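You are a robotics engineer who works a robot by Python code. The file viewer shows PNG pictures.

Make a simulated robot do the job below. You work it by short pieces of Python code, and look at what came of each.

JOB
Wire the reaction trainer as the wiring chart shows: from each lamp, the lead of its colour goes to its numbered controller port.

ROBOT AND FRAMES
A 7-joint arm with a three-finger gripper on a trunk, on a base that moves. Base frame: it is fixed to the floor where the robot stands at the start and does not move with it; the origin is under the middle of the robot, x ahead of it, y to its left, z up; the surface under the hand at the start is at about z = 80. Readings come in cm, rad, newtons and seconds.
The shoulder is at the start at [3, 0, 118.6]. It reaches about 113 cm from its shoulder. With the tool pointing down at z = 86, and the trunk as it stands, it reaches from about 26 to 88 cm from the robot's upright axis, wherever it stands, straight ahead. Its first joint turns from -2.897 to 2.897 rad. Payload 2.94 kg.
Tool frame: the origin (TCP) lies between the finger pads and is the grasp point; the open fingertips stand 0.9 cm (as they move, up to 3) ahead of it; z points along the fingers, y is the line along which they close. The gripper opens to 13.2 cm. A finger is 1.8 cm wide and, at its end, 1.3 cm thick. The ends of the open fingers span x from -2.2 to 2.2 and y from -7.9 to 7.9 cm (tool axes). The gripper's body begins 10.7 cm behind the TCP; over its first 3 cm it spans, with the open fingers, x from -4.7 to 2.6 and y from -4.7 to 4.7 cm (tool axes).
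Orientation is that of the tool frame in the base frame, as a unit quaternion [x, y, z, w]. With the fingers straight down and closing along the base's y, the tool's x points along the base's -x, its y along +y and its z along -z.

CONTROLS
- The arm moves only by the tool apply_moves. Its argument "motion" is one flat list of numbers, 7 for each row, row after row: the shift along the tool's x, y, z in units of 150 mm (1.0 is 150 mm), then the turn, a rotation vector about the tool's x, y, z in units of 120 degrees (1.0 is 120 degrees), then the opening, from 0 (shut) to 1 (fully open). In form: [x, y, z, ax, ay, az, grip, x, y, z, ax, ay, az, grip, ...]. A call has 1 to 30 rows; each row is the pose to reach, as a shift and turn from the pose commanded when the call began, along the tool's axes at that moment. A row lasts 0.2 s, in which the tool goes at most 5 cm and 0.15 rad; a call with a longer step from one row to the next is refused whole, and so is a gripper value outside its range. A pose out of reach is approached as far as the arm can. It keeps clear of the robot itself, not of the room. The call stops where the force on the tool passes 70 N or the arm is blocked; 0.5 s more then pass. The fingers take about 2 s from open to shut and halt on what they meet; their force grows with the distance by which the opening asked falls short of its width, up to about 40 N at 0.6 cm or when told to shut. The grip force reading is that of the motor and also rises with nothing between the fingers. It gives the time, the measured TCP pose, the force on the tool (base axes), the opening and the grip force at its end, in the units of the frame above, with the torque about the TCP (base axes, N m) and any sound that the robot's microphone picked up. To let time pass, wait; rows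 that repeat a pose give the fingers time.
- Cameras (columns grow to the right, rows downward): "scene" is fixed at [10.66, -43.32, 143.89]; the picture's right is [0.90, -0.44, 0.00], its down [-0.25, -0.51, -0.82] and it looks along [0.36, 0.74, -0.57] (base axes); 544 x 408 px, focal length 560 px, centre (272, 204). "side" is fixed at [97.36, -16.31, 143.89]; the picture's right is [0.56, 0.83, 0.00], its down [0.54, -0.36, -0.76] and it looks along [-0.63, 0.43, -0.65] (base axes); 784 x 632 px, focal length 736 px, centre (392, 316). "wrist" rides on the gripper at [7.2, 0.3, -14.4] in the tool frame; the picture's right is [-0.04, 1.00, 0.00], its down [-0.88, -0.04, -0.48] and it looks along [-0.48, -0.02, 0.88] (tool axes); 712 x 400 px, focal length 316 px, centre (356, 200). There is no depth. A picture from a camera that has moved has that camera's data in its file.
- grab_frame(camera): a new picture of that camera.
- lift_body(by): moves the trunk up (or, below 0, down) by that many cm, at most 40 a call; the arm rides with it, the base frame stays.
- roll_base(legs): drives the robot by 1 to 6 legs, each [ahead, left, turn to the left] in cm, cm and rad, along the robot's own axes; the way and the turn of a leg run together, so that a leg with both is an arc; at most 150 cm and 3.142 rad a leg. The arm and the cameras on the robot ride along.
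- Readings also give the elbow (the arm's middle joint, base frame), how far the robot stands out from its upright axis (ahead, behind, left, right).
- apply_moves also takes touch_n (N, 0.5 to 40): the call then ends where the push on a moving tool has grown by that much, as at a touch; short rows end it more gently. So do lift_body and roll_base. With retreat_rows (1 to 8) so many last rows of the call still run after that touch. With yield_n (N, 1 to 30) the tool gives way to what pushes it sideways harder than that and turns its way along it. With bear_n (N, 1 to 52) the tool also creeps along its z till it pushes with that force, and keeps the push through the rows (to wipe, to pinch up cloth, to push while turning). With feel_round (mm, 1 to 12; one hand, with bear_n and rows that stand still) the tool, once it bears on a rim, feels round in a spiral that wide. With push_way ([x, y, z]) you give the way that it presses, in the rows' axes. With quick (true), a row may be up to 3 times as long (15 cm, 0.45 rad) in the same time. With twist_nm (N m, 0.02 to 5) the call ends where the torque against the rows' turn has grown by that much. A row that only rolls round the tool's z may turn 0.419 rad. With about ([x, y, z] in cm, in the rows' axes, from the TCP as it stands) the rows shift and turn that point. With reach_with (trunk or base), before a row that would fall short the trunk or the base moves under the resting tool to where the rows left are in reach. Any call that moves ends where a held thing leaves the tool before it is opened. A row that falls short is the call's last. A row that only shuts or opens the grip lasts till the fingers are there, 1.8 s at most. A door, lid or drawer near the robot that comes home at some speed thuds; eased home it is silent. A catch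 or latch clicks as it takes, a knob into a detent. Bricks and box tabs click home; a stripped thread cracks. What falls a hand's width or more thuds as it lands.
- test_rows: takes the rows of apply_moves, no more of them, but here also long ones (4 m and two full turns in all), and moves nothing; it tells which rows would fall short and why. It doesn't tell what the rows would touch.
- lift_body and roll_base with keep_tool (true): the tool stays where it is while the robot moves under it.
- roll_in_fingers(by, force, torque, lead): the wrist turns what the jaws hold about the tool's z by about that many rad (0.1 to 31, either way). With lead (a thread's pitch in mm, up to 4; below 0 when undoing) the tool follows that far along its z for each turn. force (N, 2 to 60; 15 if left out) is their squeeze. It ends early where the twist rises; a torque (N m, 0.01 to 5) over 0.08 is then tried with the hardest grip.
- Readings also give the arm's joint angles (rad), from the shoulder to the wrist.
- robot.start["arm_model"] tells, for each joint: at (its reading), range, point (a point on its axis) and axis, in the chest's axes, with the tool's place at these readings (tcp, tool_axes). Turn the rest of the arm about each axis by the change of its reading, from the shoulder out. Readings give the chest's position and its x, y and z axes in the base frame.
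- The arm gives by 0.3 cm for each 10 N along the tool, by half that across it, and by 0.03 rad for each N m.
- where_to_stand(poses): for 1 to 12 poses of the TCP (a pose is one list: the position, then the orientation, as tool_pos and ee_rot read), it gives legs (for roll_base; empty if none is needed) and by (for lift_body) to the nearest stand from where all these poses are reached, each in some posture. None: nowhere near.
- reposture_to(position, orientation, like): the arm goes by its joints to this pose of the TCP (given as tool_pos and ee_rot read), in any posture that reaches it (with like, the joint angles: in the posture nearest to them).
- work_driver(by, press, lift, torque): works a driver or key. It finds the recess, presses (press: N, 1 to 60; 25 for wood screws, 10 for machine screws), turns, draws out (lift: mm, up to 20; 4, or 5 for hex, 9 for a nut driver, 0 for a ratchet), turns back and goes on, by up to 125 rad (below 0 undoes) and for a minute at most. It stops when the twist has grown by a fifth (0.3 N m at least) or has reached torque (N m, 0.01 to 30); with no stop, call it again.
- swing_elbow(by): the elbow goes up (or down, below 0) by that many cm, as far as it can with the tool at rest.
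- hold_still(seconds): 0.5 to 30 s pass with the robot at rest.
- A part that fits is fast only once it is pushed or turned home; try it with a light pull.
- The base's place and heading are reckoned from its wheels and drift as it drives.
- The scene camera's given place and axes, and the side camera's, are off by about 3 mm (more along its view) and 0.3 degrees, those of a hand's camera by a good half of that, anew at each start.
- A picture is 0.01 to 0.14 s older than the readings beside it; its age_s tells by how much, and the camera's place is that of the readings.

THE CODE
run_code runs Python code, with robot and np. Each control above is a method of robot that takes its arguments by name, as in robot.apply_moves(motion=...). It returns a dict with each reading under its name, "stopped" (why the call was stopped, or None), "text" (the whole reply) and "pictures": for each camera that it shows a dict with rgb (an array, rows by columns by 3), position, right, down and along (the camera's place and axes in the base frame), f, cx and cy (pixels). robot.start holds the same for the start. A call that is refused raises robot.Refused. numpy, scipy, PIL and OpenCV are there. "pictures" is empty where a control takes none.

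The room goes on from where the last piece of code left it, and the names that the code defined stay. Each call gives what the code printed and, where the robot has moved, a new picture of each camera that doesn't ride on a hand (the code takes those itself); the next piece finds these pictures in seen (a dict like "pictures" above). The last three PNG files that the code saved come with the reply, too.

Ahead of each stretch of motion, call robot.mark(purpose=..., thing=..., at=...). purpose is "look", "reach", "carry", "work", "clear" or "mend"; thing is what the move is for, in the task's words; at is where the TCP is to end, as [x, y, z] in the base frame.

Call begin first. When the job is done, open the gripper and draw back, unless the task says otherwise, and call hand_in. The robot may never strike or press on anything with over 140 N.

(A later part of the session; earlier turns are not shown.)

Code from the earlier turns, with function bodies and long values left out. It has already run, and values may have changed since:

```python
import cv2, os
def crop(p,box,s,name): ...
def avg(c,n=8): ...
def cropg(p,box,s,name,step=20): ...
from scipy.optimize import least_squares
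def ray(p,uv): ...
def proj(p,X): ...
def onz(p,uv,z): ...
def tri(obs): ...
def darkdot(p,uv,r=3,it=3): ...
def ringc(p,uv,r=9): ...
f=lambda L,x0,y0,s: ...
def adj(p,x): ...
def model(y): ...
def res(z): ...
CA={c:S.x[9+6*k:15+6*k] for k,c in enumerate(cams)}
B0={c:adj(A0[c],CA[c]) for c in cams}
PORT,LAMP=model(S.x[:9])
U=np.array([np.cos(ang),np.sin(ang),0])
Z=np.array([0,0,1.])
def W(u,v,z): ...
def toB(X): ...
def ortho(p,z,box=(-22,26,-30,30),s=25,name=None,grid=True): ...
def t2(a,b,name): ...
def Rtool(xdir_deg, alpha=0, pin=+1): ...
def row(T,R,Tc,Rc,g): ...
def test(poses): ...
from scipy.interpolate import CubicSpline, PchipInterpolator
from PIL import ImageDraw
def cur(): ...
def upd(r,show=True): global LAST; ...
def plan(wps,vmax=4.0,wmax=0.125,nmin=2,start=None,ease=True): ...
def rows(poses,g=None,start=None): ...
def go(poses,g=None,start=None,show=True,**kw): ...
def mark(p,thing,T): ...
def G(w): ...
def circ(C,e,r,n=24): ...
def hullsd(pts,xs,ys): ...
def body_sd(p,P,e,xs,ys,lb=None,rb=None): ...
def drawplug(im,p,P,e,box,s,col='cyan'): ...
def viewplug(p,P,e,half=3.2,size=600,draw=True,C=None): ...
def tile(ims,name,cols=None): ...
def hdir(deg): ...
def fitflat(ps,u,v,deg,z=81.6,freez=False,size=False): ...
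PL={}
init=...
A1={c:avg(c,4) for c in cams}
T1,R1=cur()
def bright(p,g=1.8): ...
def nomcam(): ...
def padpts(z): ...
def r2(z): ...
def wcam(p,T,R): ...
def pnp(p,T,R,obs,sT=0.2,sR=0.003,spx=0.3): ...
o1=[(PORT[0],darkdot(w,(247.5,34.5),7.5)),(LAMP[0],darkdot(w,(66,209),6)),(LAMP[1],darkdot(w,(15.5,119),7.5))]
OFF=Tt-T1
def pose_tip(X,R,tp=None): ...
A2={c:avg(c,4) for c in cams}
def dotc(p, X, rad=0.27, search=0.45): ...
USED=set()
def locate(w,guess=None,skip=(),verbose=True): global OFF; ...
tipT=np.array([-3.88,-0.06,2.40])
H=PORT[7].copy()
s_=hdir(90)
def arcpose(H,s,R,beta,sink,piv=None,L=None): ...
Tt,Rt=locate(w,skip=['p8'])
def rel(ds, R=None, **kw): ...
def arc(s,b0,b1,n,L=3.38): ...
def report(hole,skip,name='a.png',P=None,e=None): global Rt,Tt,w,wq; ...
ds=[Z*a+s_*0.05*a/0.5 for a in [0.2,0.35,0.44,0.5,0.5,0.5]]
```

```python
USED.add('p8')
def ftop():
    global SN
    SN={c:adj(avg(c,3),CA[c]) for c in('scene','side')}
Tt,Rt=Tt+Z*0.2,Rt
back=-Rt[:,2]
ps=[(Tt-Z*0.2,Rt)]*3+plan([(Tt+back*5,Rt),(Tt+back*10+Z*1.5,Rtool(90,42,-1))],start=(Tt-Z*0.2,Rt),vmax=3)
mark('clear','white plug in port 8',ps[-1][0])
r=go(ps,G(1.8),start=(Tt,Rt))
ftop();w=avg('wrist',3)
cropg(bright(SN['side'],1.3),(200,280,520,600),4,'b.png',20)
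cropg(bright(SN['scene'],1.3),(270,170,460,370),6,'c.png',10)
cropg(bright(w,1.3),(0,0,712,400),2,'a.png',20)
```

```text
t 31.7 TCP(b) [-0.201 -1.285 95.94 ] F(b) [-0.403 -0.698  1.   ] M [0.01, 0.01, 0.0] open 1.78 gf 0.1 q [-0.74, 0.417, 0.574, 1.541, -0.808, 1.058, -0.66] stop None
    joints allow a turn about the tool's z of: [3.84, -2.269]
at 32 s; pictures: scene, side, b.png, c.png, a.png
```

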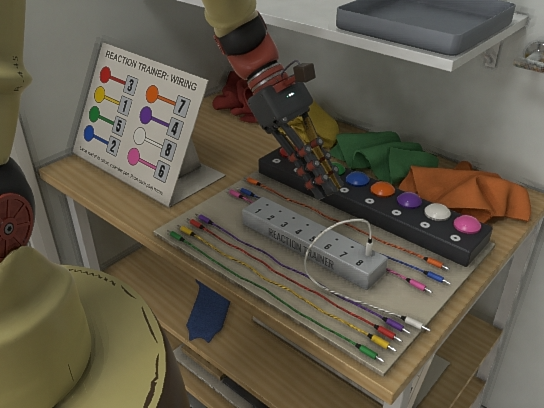

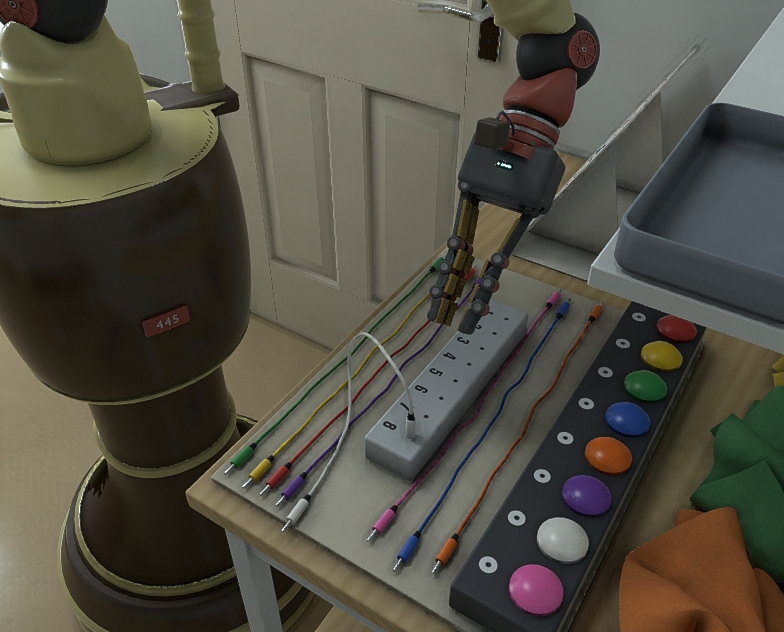

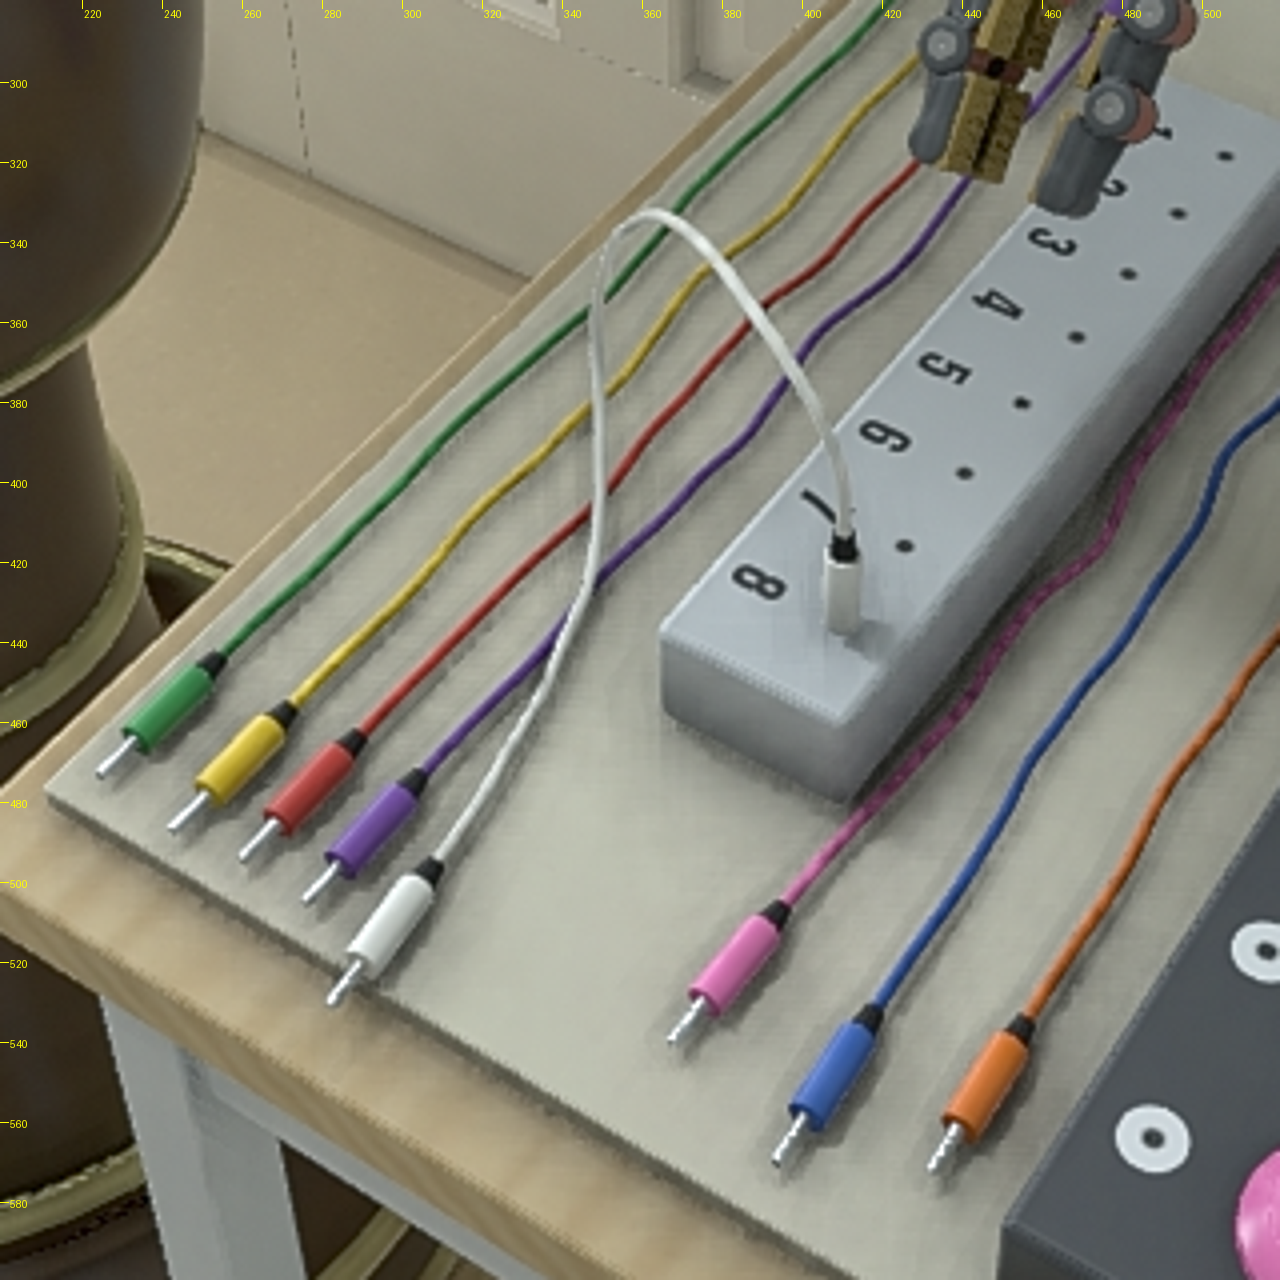

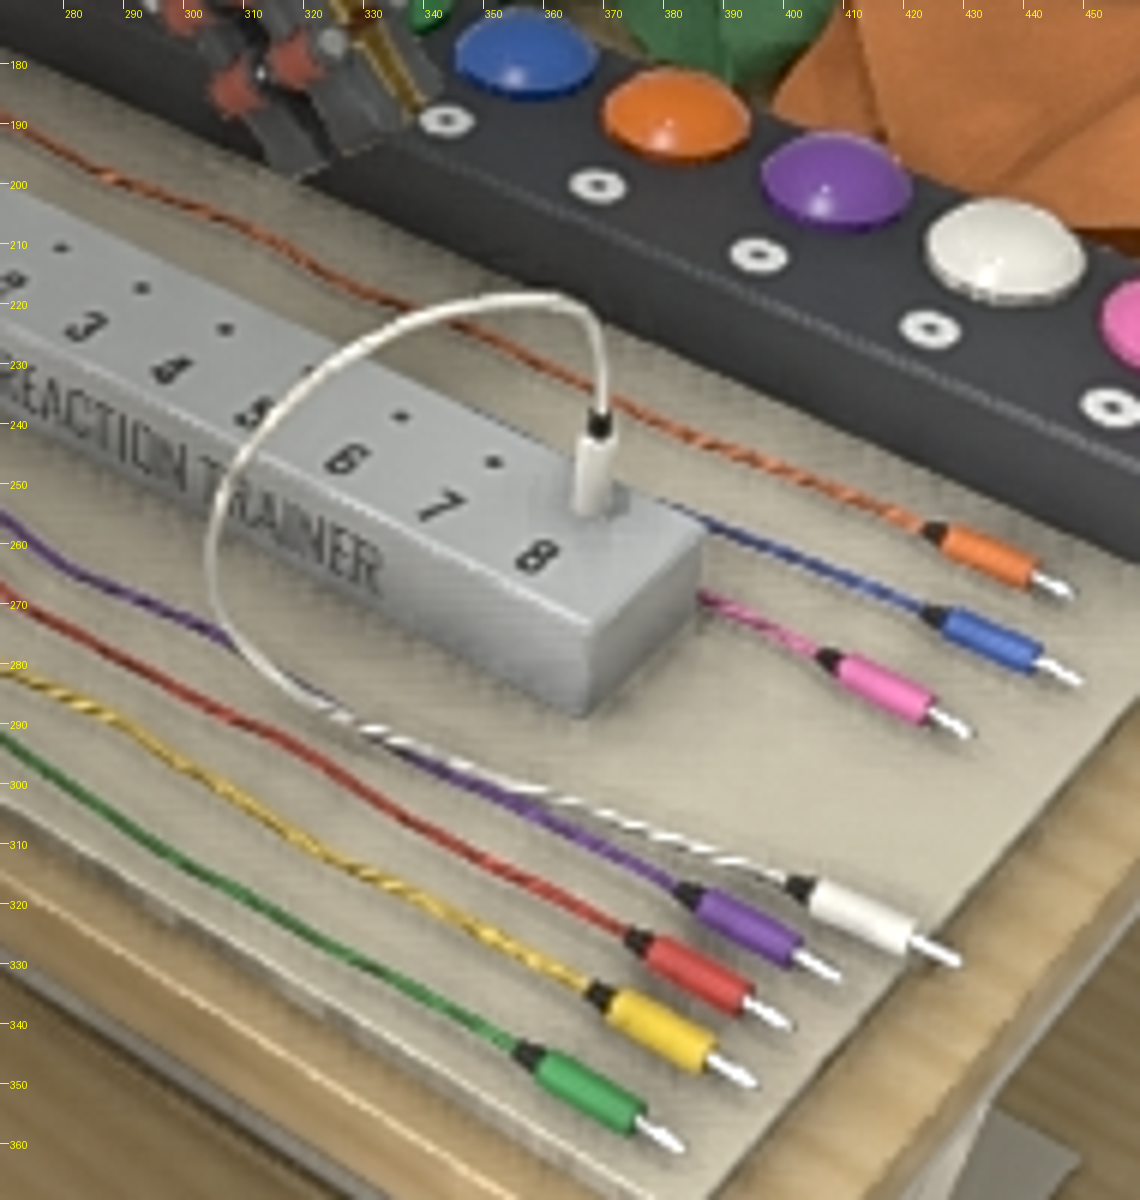

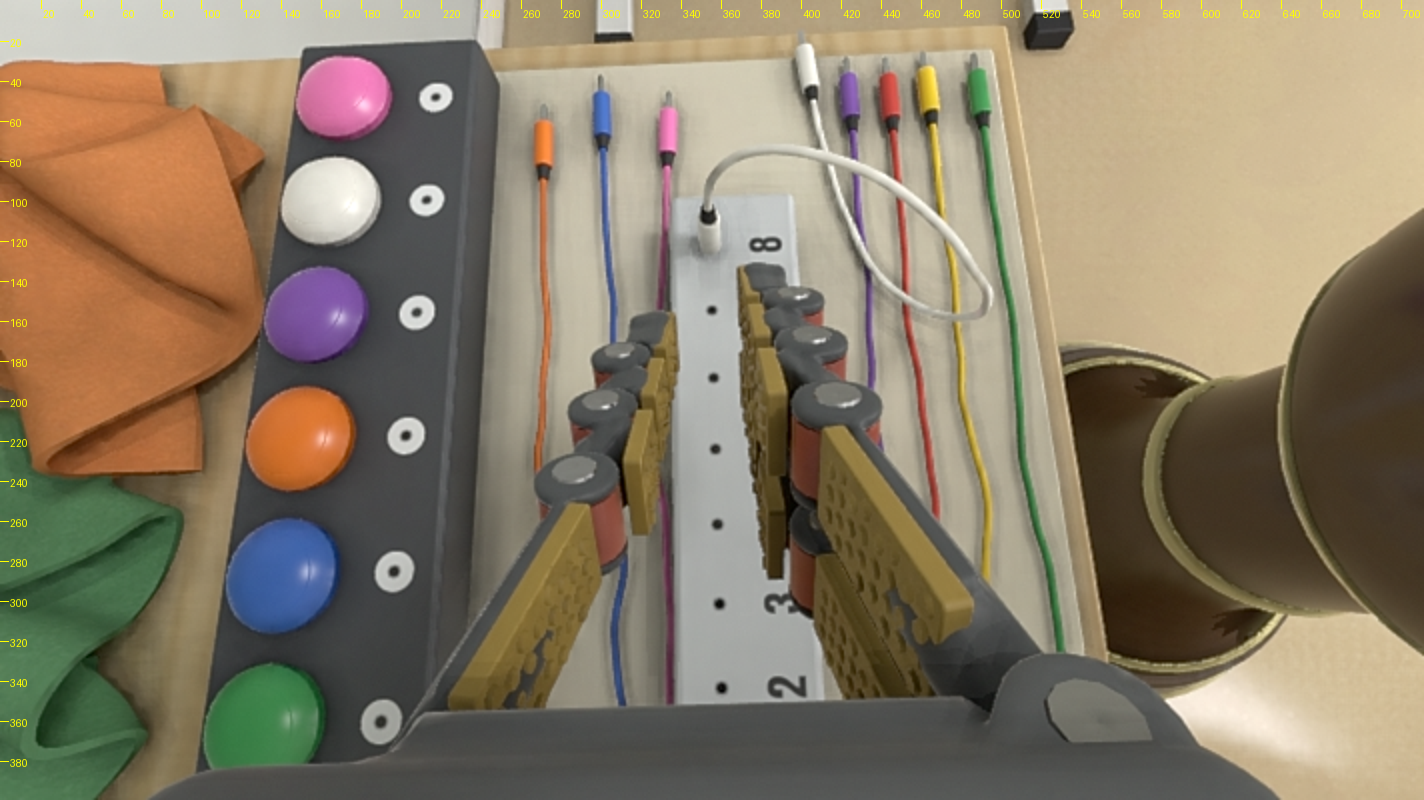

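```python
Tt,Rt=locate(w);wq=wcam(w,Tt,Rt)
def poly(pts,n=300):
    pts=np.array(pts,float);s=np.r_[0,np.cumsum(np.linalg.norm(np.diff(pts,axis=0),axis=1))];return CubicSpline(s,pts)(np.linspace(0,s[-1],n))
cs=poly(f([(845,535),(835,450),(790,365),(735,275),(660,213),(615,235),(597,310),(598,420),(598,540),(555,660),(500,765),(440,860)],200,280,4))
cc=poly(f([(600,412),(597,340),(560,300),(470,305),(370,345),(270,420),(215,520),(222,620),(300,695),(440,760),(600,815),(785,882)],270,170,6))
cw=poly(f([(708,207),(720,165),(770,149),(850,163),(930,210),(985,280),(980,315),(940,315),(880,275),(840,200),(820,135),(812,100)],0,0,2))
def rod(p0,d0,p1,d1,lam,X0=None,N=24,L=37.3,freeend=False):
    h=L/N
    if X0 is None:
        t=np.linspace(0,1,N+1)[:,None];k=22
        X0=(1-t)**3*p0+3*(1-t)**2*t*(p0+d0*k)+3*(1-t)*t**2*(p1+d1*k)+t**3*p1
    def r(x):
        X=np.vstack([p0-d0*h,p0,x.reshape(-1,3),p1,p1-d1*h]);D=np.diff(X,axis=0);l=np.linalg.norm(D,axis=1);t=D/l[:,None]
        k=np.diff(t,axis=0)/np.sqrt(h);k[0]*=1.41;k[-1]*=1.41
        z=X[2:-2,2]
        return np.r_[k.ravel(),(l[1:-1]-h)*6,np.sqrt(2*h*np.clip(z-60,0,None)/lam**3),np.clip(81.28-z,0,None)*3]
    s=least_squares(r,X0[1:-1].ravel(),max_nfev=60)
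    return np.vstack([p0,s.x.reshape(-1,3),p1])
p0=PORT[7]+Z*3.35;p1=onz(SN['side'],f([(440,860)],200,280,4)[0],81.6);p1b=onz(SN['side'],f([(333,1003)],200,280,4)[0],81.6);d1=(p1-p1b)/np.linalg.norm(p1-p1b)
print(toB(p1),toB(p1b))
from scipy.spatial import cKDTree
trs=[(SN['side'],cKDTree(cs)),(SN['scene'],cKDTree(cc)),(wq,cKDTree(cw))]
X0=poly([p0,p0+Z*3,W(-4,-10,93),W(-9,-6,91),W(-10,-5,86),W(-8,-10,82.5),p1],25)
def rr(x):
    X=np.vstack([p0,x.reshape(-1,3),p1]);l=np.linalg.norm(np.diff(X,axis=0),axis=1)
    return np.r_[np.concatenate([t.query(proj(p,X))[0] for p,t in trs]),(l-l.mean())*5,np.diff(X,2,axis=0).ravel()*1.0]
XW=np.vstack([p0,least_squares(rr,X0[1:-1].ravel()).x.reshape(-1,3),p1]);print(toB(XW).round(1).T,np.linalg.norm(np.diff(XW,axis=0),axis=1).sum())
for lam in(6,8,10,13):
    X=rod(p0,Z,p1,d1,lam,XW);print(lam,np.linalg.norm(X-XW,axis=1).mean().round(2),toB(X[::4]).round(1).T.tolist())
```

```text
loc ['p2', 'p3', 'p4', 'p5', 'p6', 'p7', 'l3', 'l4', 'l5', 'l6', 'l7', 'l8'] dx [ 0.066 -0.14   0.012 -0.006 -0.001  0.003] res 0.45 TCP [-0.106 -1.444 96.036] off(b) [ 0.095 -0.16   0.096]
[ -5.8   -21.013  81.6  ] [ -5.407 -25.726  81.6  ]
[[ -0.   -0.1  -0.5  -1.4  -2.7  -4.1  -5.6  -7.   -8.3  -9.5 -10.2 -10.8 -11.1 -11.  -10.5  -9.8  -9.   -8.3  -7.7  -7.3  -6.9  -6.5  -6.2  -6.   -5.8]
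 [-11.1 -11.1 -11.  -10.8 -10.3  -9.5  -8.9  -8.1  -7.5  -6.9  -6.4  -6.4  -6.5  -6.8  -7.4  -8.4  -9.6 -11.  -12.6 -14.1 -15.7 -17.2 -18.6 -19.8 -21. ]
 [ 88.1  89.5  91.   92.2  93.   93.3  93.5  93.   92.2  91.1  89.8  88.3  86.9  85.6  84.3  83.2  82.3  81.8  81.5  81.4  81.4  81.4  81.4  81.5  81.6]] 37.29266334175334
6 4.69 [[-0.0, 0.5, -0.5, -4.4, -7.0, -6.8, -5.8], [-11.1, -6.4, -2.2, -3.2, -8.7, -14.9, -21.0], [88.1, 90.4, 86.1, 81.8, 81.3, 81.3, 81.6]]
8 3.02 [[-0.0, -1.5, -4.3, -6.9, -7.7, -6.8, -5.8], [-11.1, -7.3, -2.8, -3.4, -8.7, -14.9, -21.0], [88.1, 92.0, 89.4, 84.0, 81.4, 81.3, 81.6]]
10 1.61 [[-0.0, -2.1, -6.4, -9.1, -8.9, -7.1, -5.8], [-11.1, -8.4, -4.5, -4.6, -9.1, -15.0, -21.0], [88.1, 92.7, 91.4, 86.1, 82.1, 81.3, 81.6]]
13 1.24 [[-0.0, -2.1, -7.2, -10.6, -10.0, -7.5, -5.8], [-11.1, -9.3, -6.2, -6.2, -9.8, -15.1, -21.0], [88.1, 93.3, 93.5, 88.5, 83.7, 81.7, 81.6]]
at 32 s; pictures: none, as the robot has not moved
```

```python
def rel_sd(p,P,e,xs,ys): return hullsd(proj(p,np.vstack([circ(P,e,0.38),circ(P-e*0.75,e,0.27)])),xs,ys)
def fitplug(ps,u,v,deg,z=81.62,freez=False,white=False):
    x=np.array([u,v,deg/30,z],float)
    for it in range(3):
        data=[]
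        for p in ps:
            P=W(x[0],x[1],x[3]);e=hdir(x[2]*30);k=p['f']/((P-p['position'])@p['along']);c=proj(p,P+e*1.0);h=int(2.5*k)+2
            H_,Wd=p['rgb'].shape[:2]
            ys,xs=np.mgrid[max(0,int(c[1])-h):min(H_,int(c[1])+h),max(0,int(c[0])-h):min(Wd,int(c[0])+h)]
            sd=body_sd(p,P,e,xs,ys);rs=rel_sd(p,P,e,xs,ys)
            lab=cv2.cvtColor((p['f32'][ys,xs]/255).astype(np.float32),cv2.COLOR_RGB2Lab)
            ins=(sd<-0.15*k)&(rs>0.1*k);out=(sd>0.2*k)&(sd<0.55*k)&(rs>0.2*k)
            if white:
                L_=lab[...,0];fg=np.percentile(L_[ins],30);bg=np.percentile(L_[out],60);m=np.clip((L_-bg)/(fg-bg),0,1)
            else:
                ft=lab[...,1:];fg=np.median(ft[ins],0);bg=np.median(ft[out],0);n=fg/np.linalg.norm(fg)
                bgn=bg@n;m=np.clip(((ft@n)-bgn)/(fg@n-bgn)*1.15,0,1)*(np.abs(ft@np.array([-n[1],n[0]]))<0.45*np.linalg.norm(fg)+4)
            sel=(sd<0.45*k);data.append((p,xs[sel],ys[sel],m[sel]))
        idx=[0,1,2]+([3] if freez else [])
        def r(y):
            xx=x.copy();xx[idx]=y;P=W(xx[0],xx[1],xx[3]);e=hdir(xx[2]*30);o=[]
            for p,xs,ys,m in data:
                c=np.clip(.5-body_sd(p,P,e,xs,ys,2.64)/2,0,1)
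                if (p['position']-P)@e<0: c=c*np.clip(.5+rel_sd(p,P,e,xs,ys)/2,0,1)
                o.append(c-m)
            return np.concatenate(o)
        x[idx]=least_squares(r,x[idx],x_scale=.1).x
    x[2]*=30;return x
w1=wcam(A1['wrist'],*pnp(A1['wrist'],T1,R1,o1)[:2])
print('white',fitplug([w1],-5,18.8,90,white=True))
for c in ['orange','blue','pink','yellow','green']:
    print(c,fitplug([w1],*init[c][0],90),fitplug([B0['side'],B0['scene']],*init[c][0],90))
for c in init:
    for s,d,i in(('L',90,0),('R',-90,1)): PL[c,s]=fitplug([B0['side'],B0['scene']],*init[c][i],d,white=c=='white')
    print(c,PL[c,'L'],PL[c,'R'])
ZG=84.03   # true TCP height with the tips on the mat
def travel(wps,g=None,vmax=4.0,wmax=0.13,start=None,dry=False,**kw):
    T,R=start or (cur()[0]+OFF,cur()[1]);ps=plan(wps,vmax,wmax,start=(T,R))
    if len(ps)>30: raise Exception('too long %d'%len(ps))
    t=robot.test_rows(motion=rows(ps,g,(T,R)))['text'];print(len(ps),t)
    if dry or not t.startswith('every row'): return None
    return go(ps,g,start=(T,R),**kw)
def look(skip=(),n=4):
    global w,wq,Tt,Rt
    w=avg('wrist',n);Tt,Rt=locate(w,skip=skip);wq=wcam(w,Tt,Rt)
def showplug(x,name='a.png'):
    P=W(x[0],x[1],x[3]);e=hdir(x[2]);q=bright(wq,1.3)
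    tile([viewplug(q,P,e,half=4,size=800,draw=False),viewplug(q,P,e,half=4,size=800)],name)
Rp=Rtool(90,0,-1)
mark('reach','pink lead, left plug',W(2.0,20.2,ZG))
r=travel([(W(1.0,13,94),Rtool(90,12,-1)),(W(1.5,18.0,87.0),Rp)],G(1.8))
look();xp=fitplug([wq],*PL['pink','L'][:3]);xb=fitplug([wq],*PL['blue','L'][:3]);print(xp,xb);showplug(xp)
```

```text
white [-5.08  18.805 90.439 81.62 ]
orange [ 7.95  20.778 91.378 81.62 ] [ 7.98  20.744 93.011 81.62 ]
blue [ 4.1   19.035 92.554 81.62 ] [ 4.134 18.973 94.236 81.62 ]
pink [ 2.125 20.31  90.105 81.62 ] [ 2.167 20.255 92.009 81.62 ]
yellow [-12.485  18.462  91.486  81.62 ] [-12.492  18.455  91.977  81.62 ]
green [-14.818  18.734  90.636  81.62 ] [-14.845  18.723  90.744  81.62 ]
orange [ 7.98  20.744 93.011 81.62 ] [  8.957 -17.686 -87.918  81.62 ]
blue [ 4.134 18.973 94.236 81.62 ] [  5.7   -19.415 -87.228  81.62 ]
pink [ 2.167 20.255 92.009 81.62 ] [  2.175 -18.15  -91.429  81.62 ]
white [-5.075 18.839 94.37  81.62 ] [ -5.165 -19.783 -89.488  81.62 ]
purple [-7.835 18.529 91.038 81.62 ] [ -7.804 -19.862 -89.111  81.62 ]
red [-9.947 18.714 91.383 81.62 ] [ -9.974 -19.733 -89.544  81.62 ]
yellow [-12.492  18.455  91.977  81.62 ] [-12.101 -20.019 -89.219  81.62 ]
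green [-14.845  18.723  90.744  81.62 ] [-14.877 -19.745 -88.852  81.62 ]
9 every row is in reach
t 33.9 TCP(b) [ 1.444 18.1   86.89 ] F(b) [0.845 1.489 0.2  ] M [-0.04, 0.03, 0.0] open 1.78 gf 0.1 q [-0.756, 0.504, 0.553, 1.475, -0.002, 0.609, -1.211] stop None
    joints allow a turn about the tool's z of: [4.189, -1.745]
loc ['p1', 'l1', 'l2'] dx [-0.071 -0.041  0.071 -0.    -0.001  0.003] res 0.15 TCP [ 1.458 17.93  87.058] off(b) [ 0.014 -0.17   0.168]
[ 2.138 20.322 90.359 81.62 ] [ 3.681 18.107 70.948 81.62 ]
at 34 s; pictures: scene, side, a.png
```

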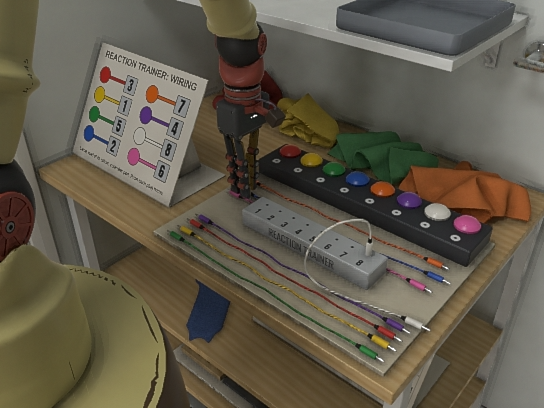

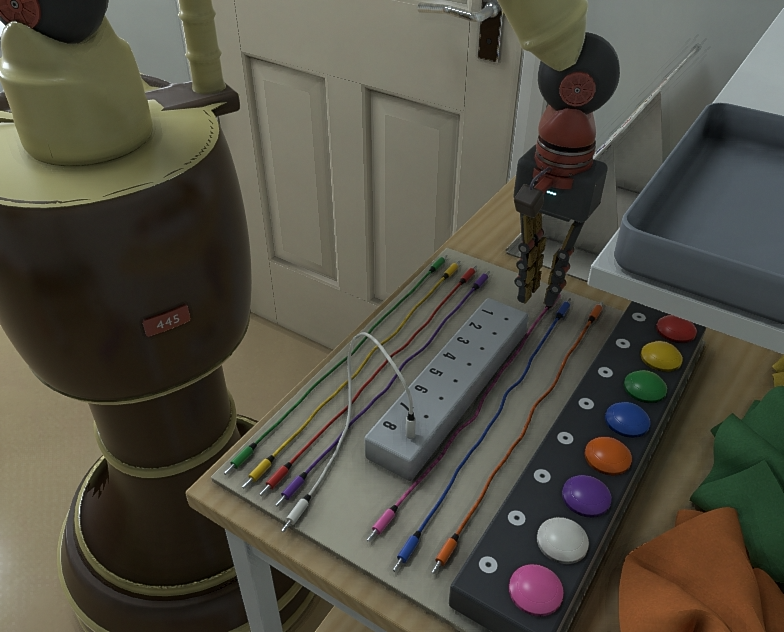

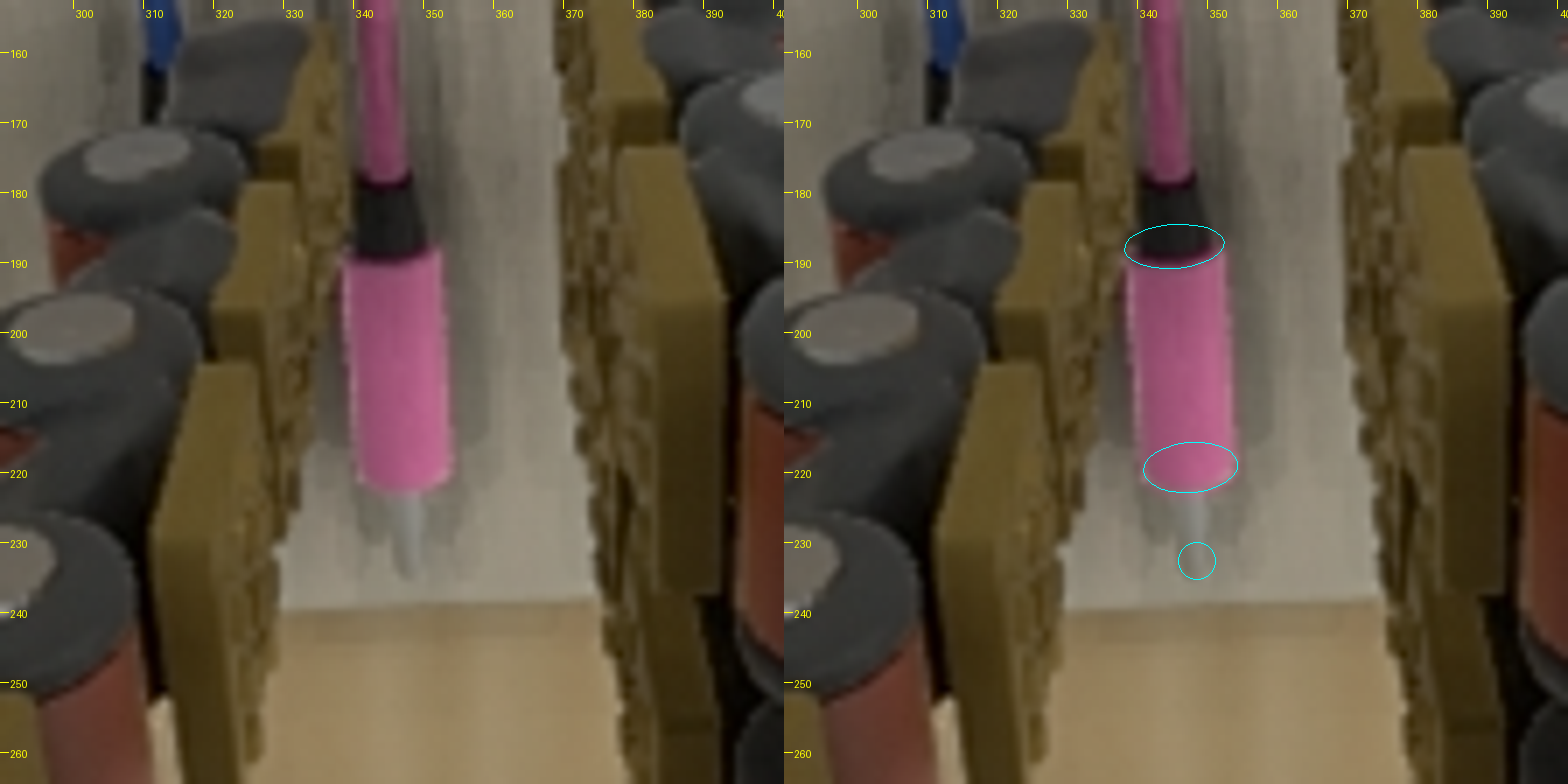

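```python
Rp=Rtool(90.2,0,-1);z=ZG+0.12
wp=[(1.5,17.95,86.2),(1.5,17.95,85.2),(1.5,17.95,84.5),(1.55,17.95,z),(1.9,18.0,z),(2.15,18.15,z),(2.15,18.7,z),(2.12,19.3,z),(2.1,19.85,z),(2.1,20.15,z),(2.12,20.2,ZG+0.03)]
r=go([(W(*a),Rp) for a in wp],start=(Tt,Rt),touch_n=5)
look()
def inhand(name='a.png',bx=(315,140,395,245)):
    cropg(bright(w,1.3),bx,10,name,10)
x=fitplug([wq],*xp[:3]);print(x,Rt.T@(W(x[0],x[1],x[3])-Tt));inhand()
```

```text
t 37.1 TCP(b) [ 2.206 20.319 83.89 ] F(b) [-0.669 -0.043 -0.2  ] M [-0.01, 0.03, -0.02] open 1.78 gf 0.1 q [-0.784, 0.574, 0.559, 1.421, 0.007, 0.581, -1.189] stop None
    joints allow a turn about the tool's z of: [4.189, -1.745]
loc ['l1', 'l2'] dx [-0.094 -0.078  0.046 -0.001 -0.001  0.001] res 0.12 TCP [ 2.103 20.113 84.104] off(b) [-0.103 -0.205  0.214]
[ 2.138 20.321 90.273 81.62 ] [-0.208 -0.023  2.484]
at 37 s; pictures: scene, side, a.png
```

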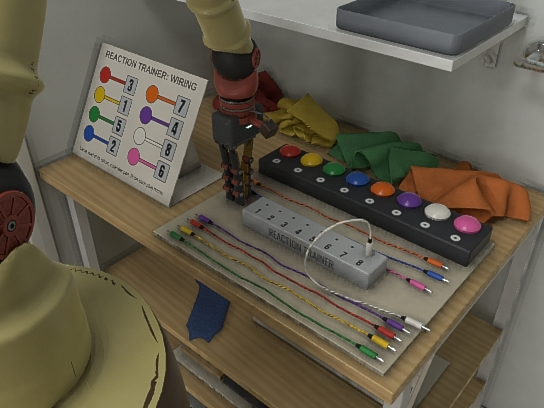

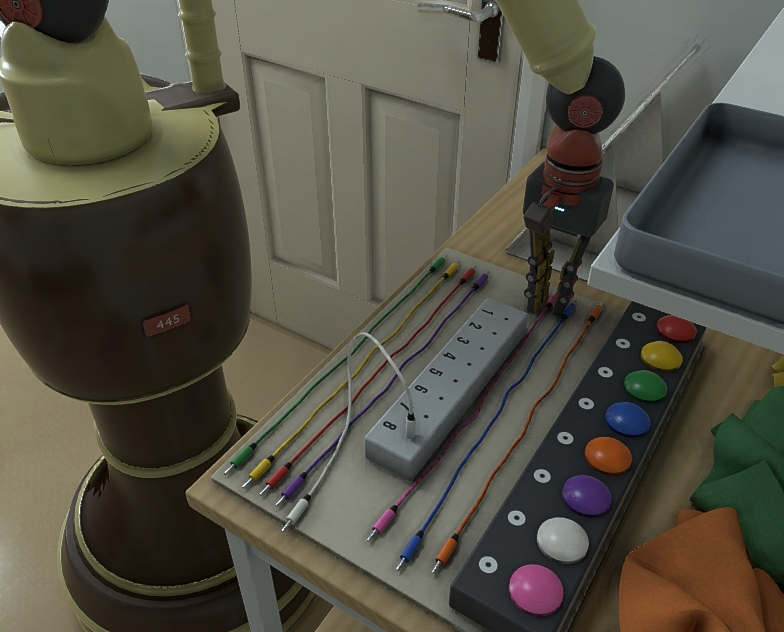

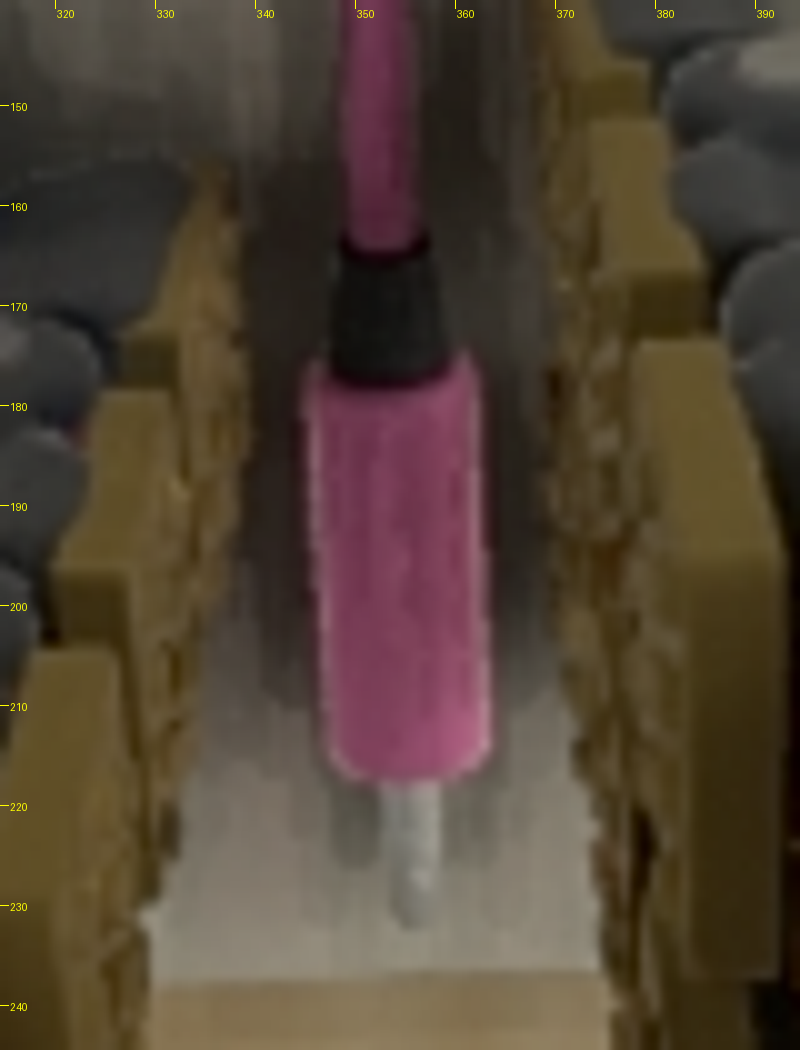

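```python
def pinch(x,pin=-1,a=0.12):
    P=W(x[0],x[1],x[3]);e=hdir(x[2]);T=P-e*a;T[2]=ZG-0.11
    d=T-Tt
    return go([(Tt+d*0.6,Rt),(T,Rt),(T,Rt),(T,Rt)],G(0.85),start=(Tt,Rt))
def edge_px(w,col=353,r0=168,r1=190):
    # lower edge of the black strain relief on the slot's centre line
    g=w['f32'][r0:r1,col-2:col+3].max(2).mean(1);i0=g.argmin();th=(g[i0]+g[min(len(g)-1,i0+12):].mean())/2 if False else (g[i0]+np.median(g[-6:]))/2
    i=i0+np.argmax(g[i0:]>th);return r0+i-1+(th-g[i-1])/(g[i]-g[i-1])
print('white ref edge',edge_px(A2['wrist']))
AL=55
def ddir(s): return s*np.cos(np.radians(65))-Z*np.sin(np.radians(65))
r=pinch(x)
w=avg('wrist',3);print('edge',edge_px(w))
H=PORT[5];sdeg=90;s_=hdir(sdeg);Ri=Rtool(sdeg,AL,-1);Th,_=pose_tip(H-ddir(s_)*1.0,Ri)
T,R=cur();T=T+OFF
mark('carry','pink lead, plug for port 6',Th)
if 0.9<r['opening']<1.05 and r['grip_force']>12:
    r=travel([(T+Z*3,R),(W(3.5,13,92.5),Rtool(90,15,-1)),(W(3.5,0,93),Rtool(90,45,-1)),(W(1.5,-5,92),Ri),(Th,Ri)],vmax=3.5)
    look();print('edge',edge_px(w),'tip-hole',toB(Tt+Rt@tipT)-toB(H))
    def showhover(H,name='a.png'):
        bx=(325,150,385,260);im=cropg(bright(w,1.3),bx,10,None,10);im2=im.copy();drawplug(im2,wq,Tt+Rt@(tipT-np.sign(tipT[0])*np.array([3.76,0,0])*1+np.array([0,0.05,0])),Rt@(np.array([np.sign(tipT[0]),-0.013,0])),bx,10)
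        d=ImageDraw.Draw(im2);q=[tuple(a) for a in (proj(wq,circ(H,Z,0.26))+.5-np.array(bx[:2]))*10];d.line(q+q[:1],fill='red');tile([im,im2],name)
    showhover(H);cropg(bright(w,1.3),(0,0,712,400),2,'b.png',20)
```

```text
white ref edge 177.19067096710205
t 38.0 TCP(b) [ 2.098 20.397 83.77 ] F(b) [-0.635  0.811 -0.2  ] M [-0.01, 0.04, -0.03] open 1.0 gf 6.4 q [-0.784, 0.578, 0.557, 1.417, 0.007, 0.581, -1.189] stop None
    mean force: [-0.26, -0.24, 0.38]
    joints allow a turn about the tool's z of: [4.189, -1.745]
edge 178.43303564190865
at 38 s; pictures: scene, side
```

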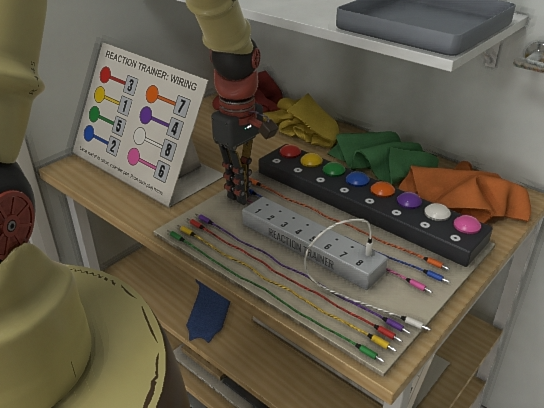

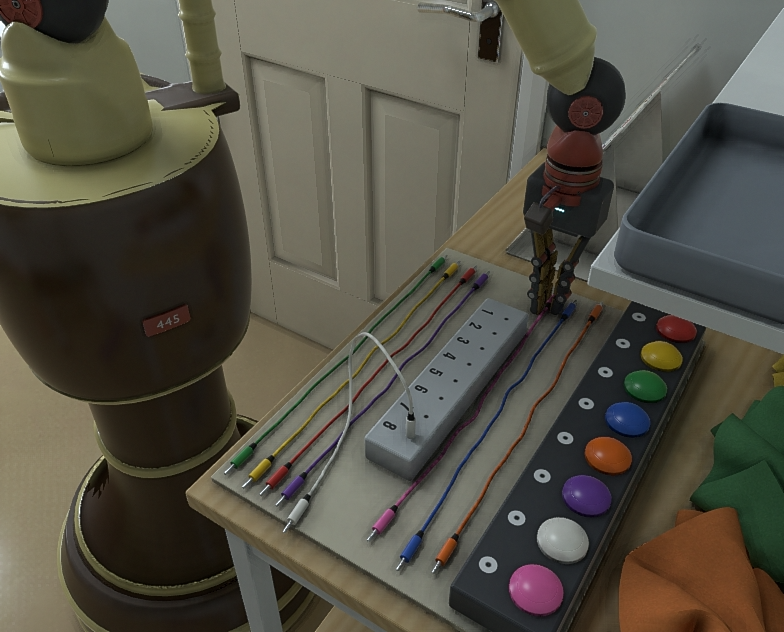

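```python
r=robot.grab_frame(camera='wrist');print({k:v for k,v in r.items() if k!='pictures'})
inhand()
```

```text
{'stopped': None, 'text': 'taken', 'taken': ''}
at 38 s; pictures: a.png
```

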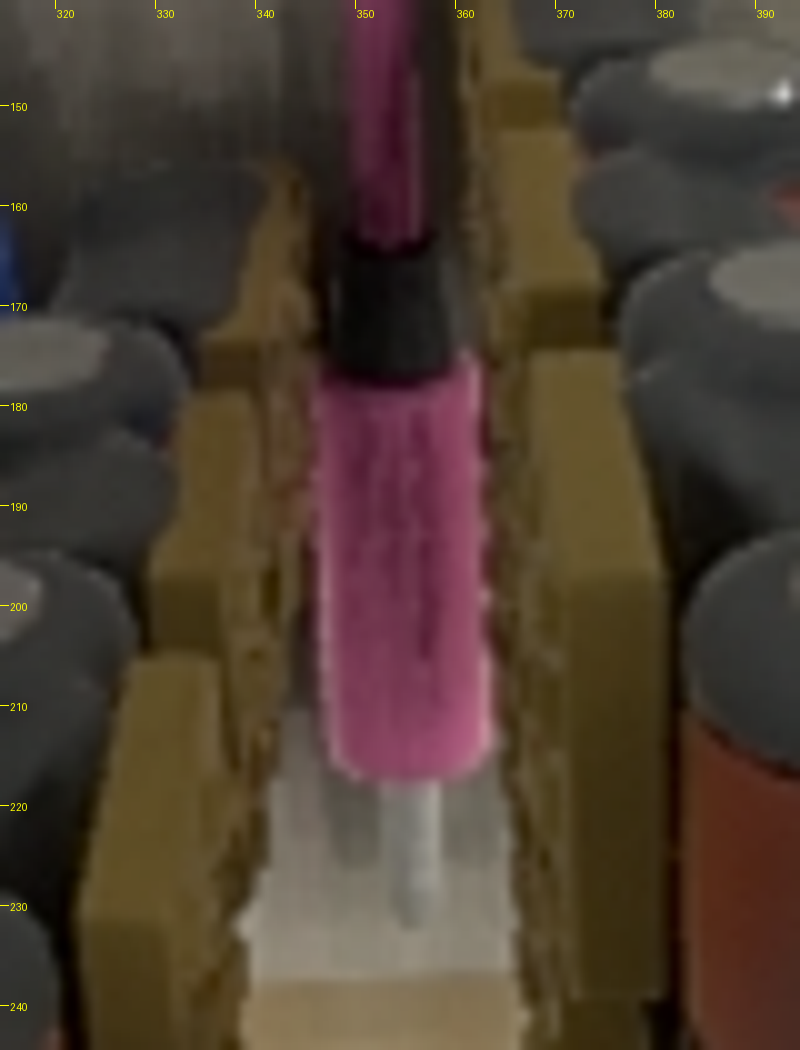

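```python
def showhover(H,name='a.png',bx=(325,150,385,260)):
    sg=np.sign(tipT[0]);im=cropg(bright(w,1.3),bx,10,None,10);im2=im.copy();drawplug(im2,wq,Tt+Rt@(tipT-sg*np.array([3.78,0,0])+np.array([0,0.05,0])),Rt@(np.array([sg,-0.013,0])),bx,10)
    d=ImageDraw.Draw(im2);q=[tuple(a) for a in (proj(wq,circ(H,Z,0.26))+.5-np.array(bx[:2]))*10];d.line(q+q[:1],fill='red');tile([im,im2],name)
tipT=np.array([-3.93,-0.06,2.40]);Th,_=pose_tip(H-ddir(s_)*1.0,Ri)
mark('carry','pink lead, plug for port 6',Th)
r=travel([(T+Z*3,R),(W(3.5,13,92.5),Rtool(90,15,-1)),(W(3.5,0,93),Rtool(90,45,-1)),(W(1.5,-5,92),Ri),(Th,Ri)],vmax=3.5)
look();print('edge',edge_px(w),'tip-hole',toB(Tt+Rt@tipT)-toB(H))
showhover(H);cropg(bright(w,1.3),(0,0,712,400),2,'b.png',20)
```

```text
12 every row is in reach
t 40.8 TCP(b) [ 0.172 -5.056 90.02 ] F(b) [ 0.17   0.145 -0.4  ] M [-0.03, -0.01, 0.0] open 1.0 gf 6.5 q [-0.742, 0.604, 0.62, 1.445, -0.993, 1.169, -0.48] stop None
    joints allow a turn about the tool's z of: [3.665, -2.443]
loc ['l5', 'l6', 'l7', 'l8'] dx [ 0.155  0.079 -0.03  -0.002 -0.001  0.004] res 0.15 TCP [ 0.243 -5.249 90.204] off(b) [ 0.07  -0.193  0.184]
edge 178.1762294769287 tip-hole [ 0.297 -0.185  0.9  ]
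at 41 s; pictures: scene, side, a.png, b.png
```

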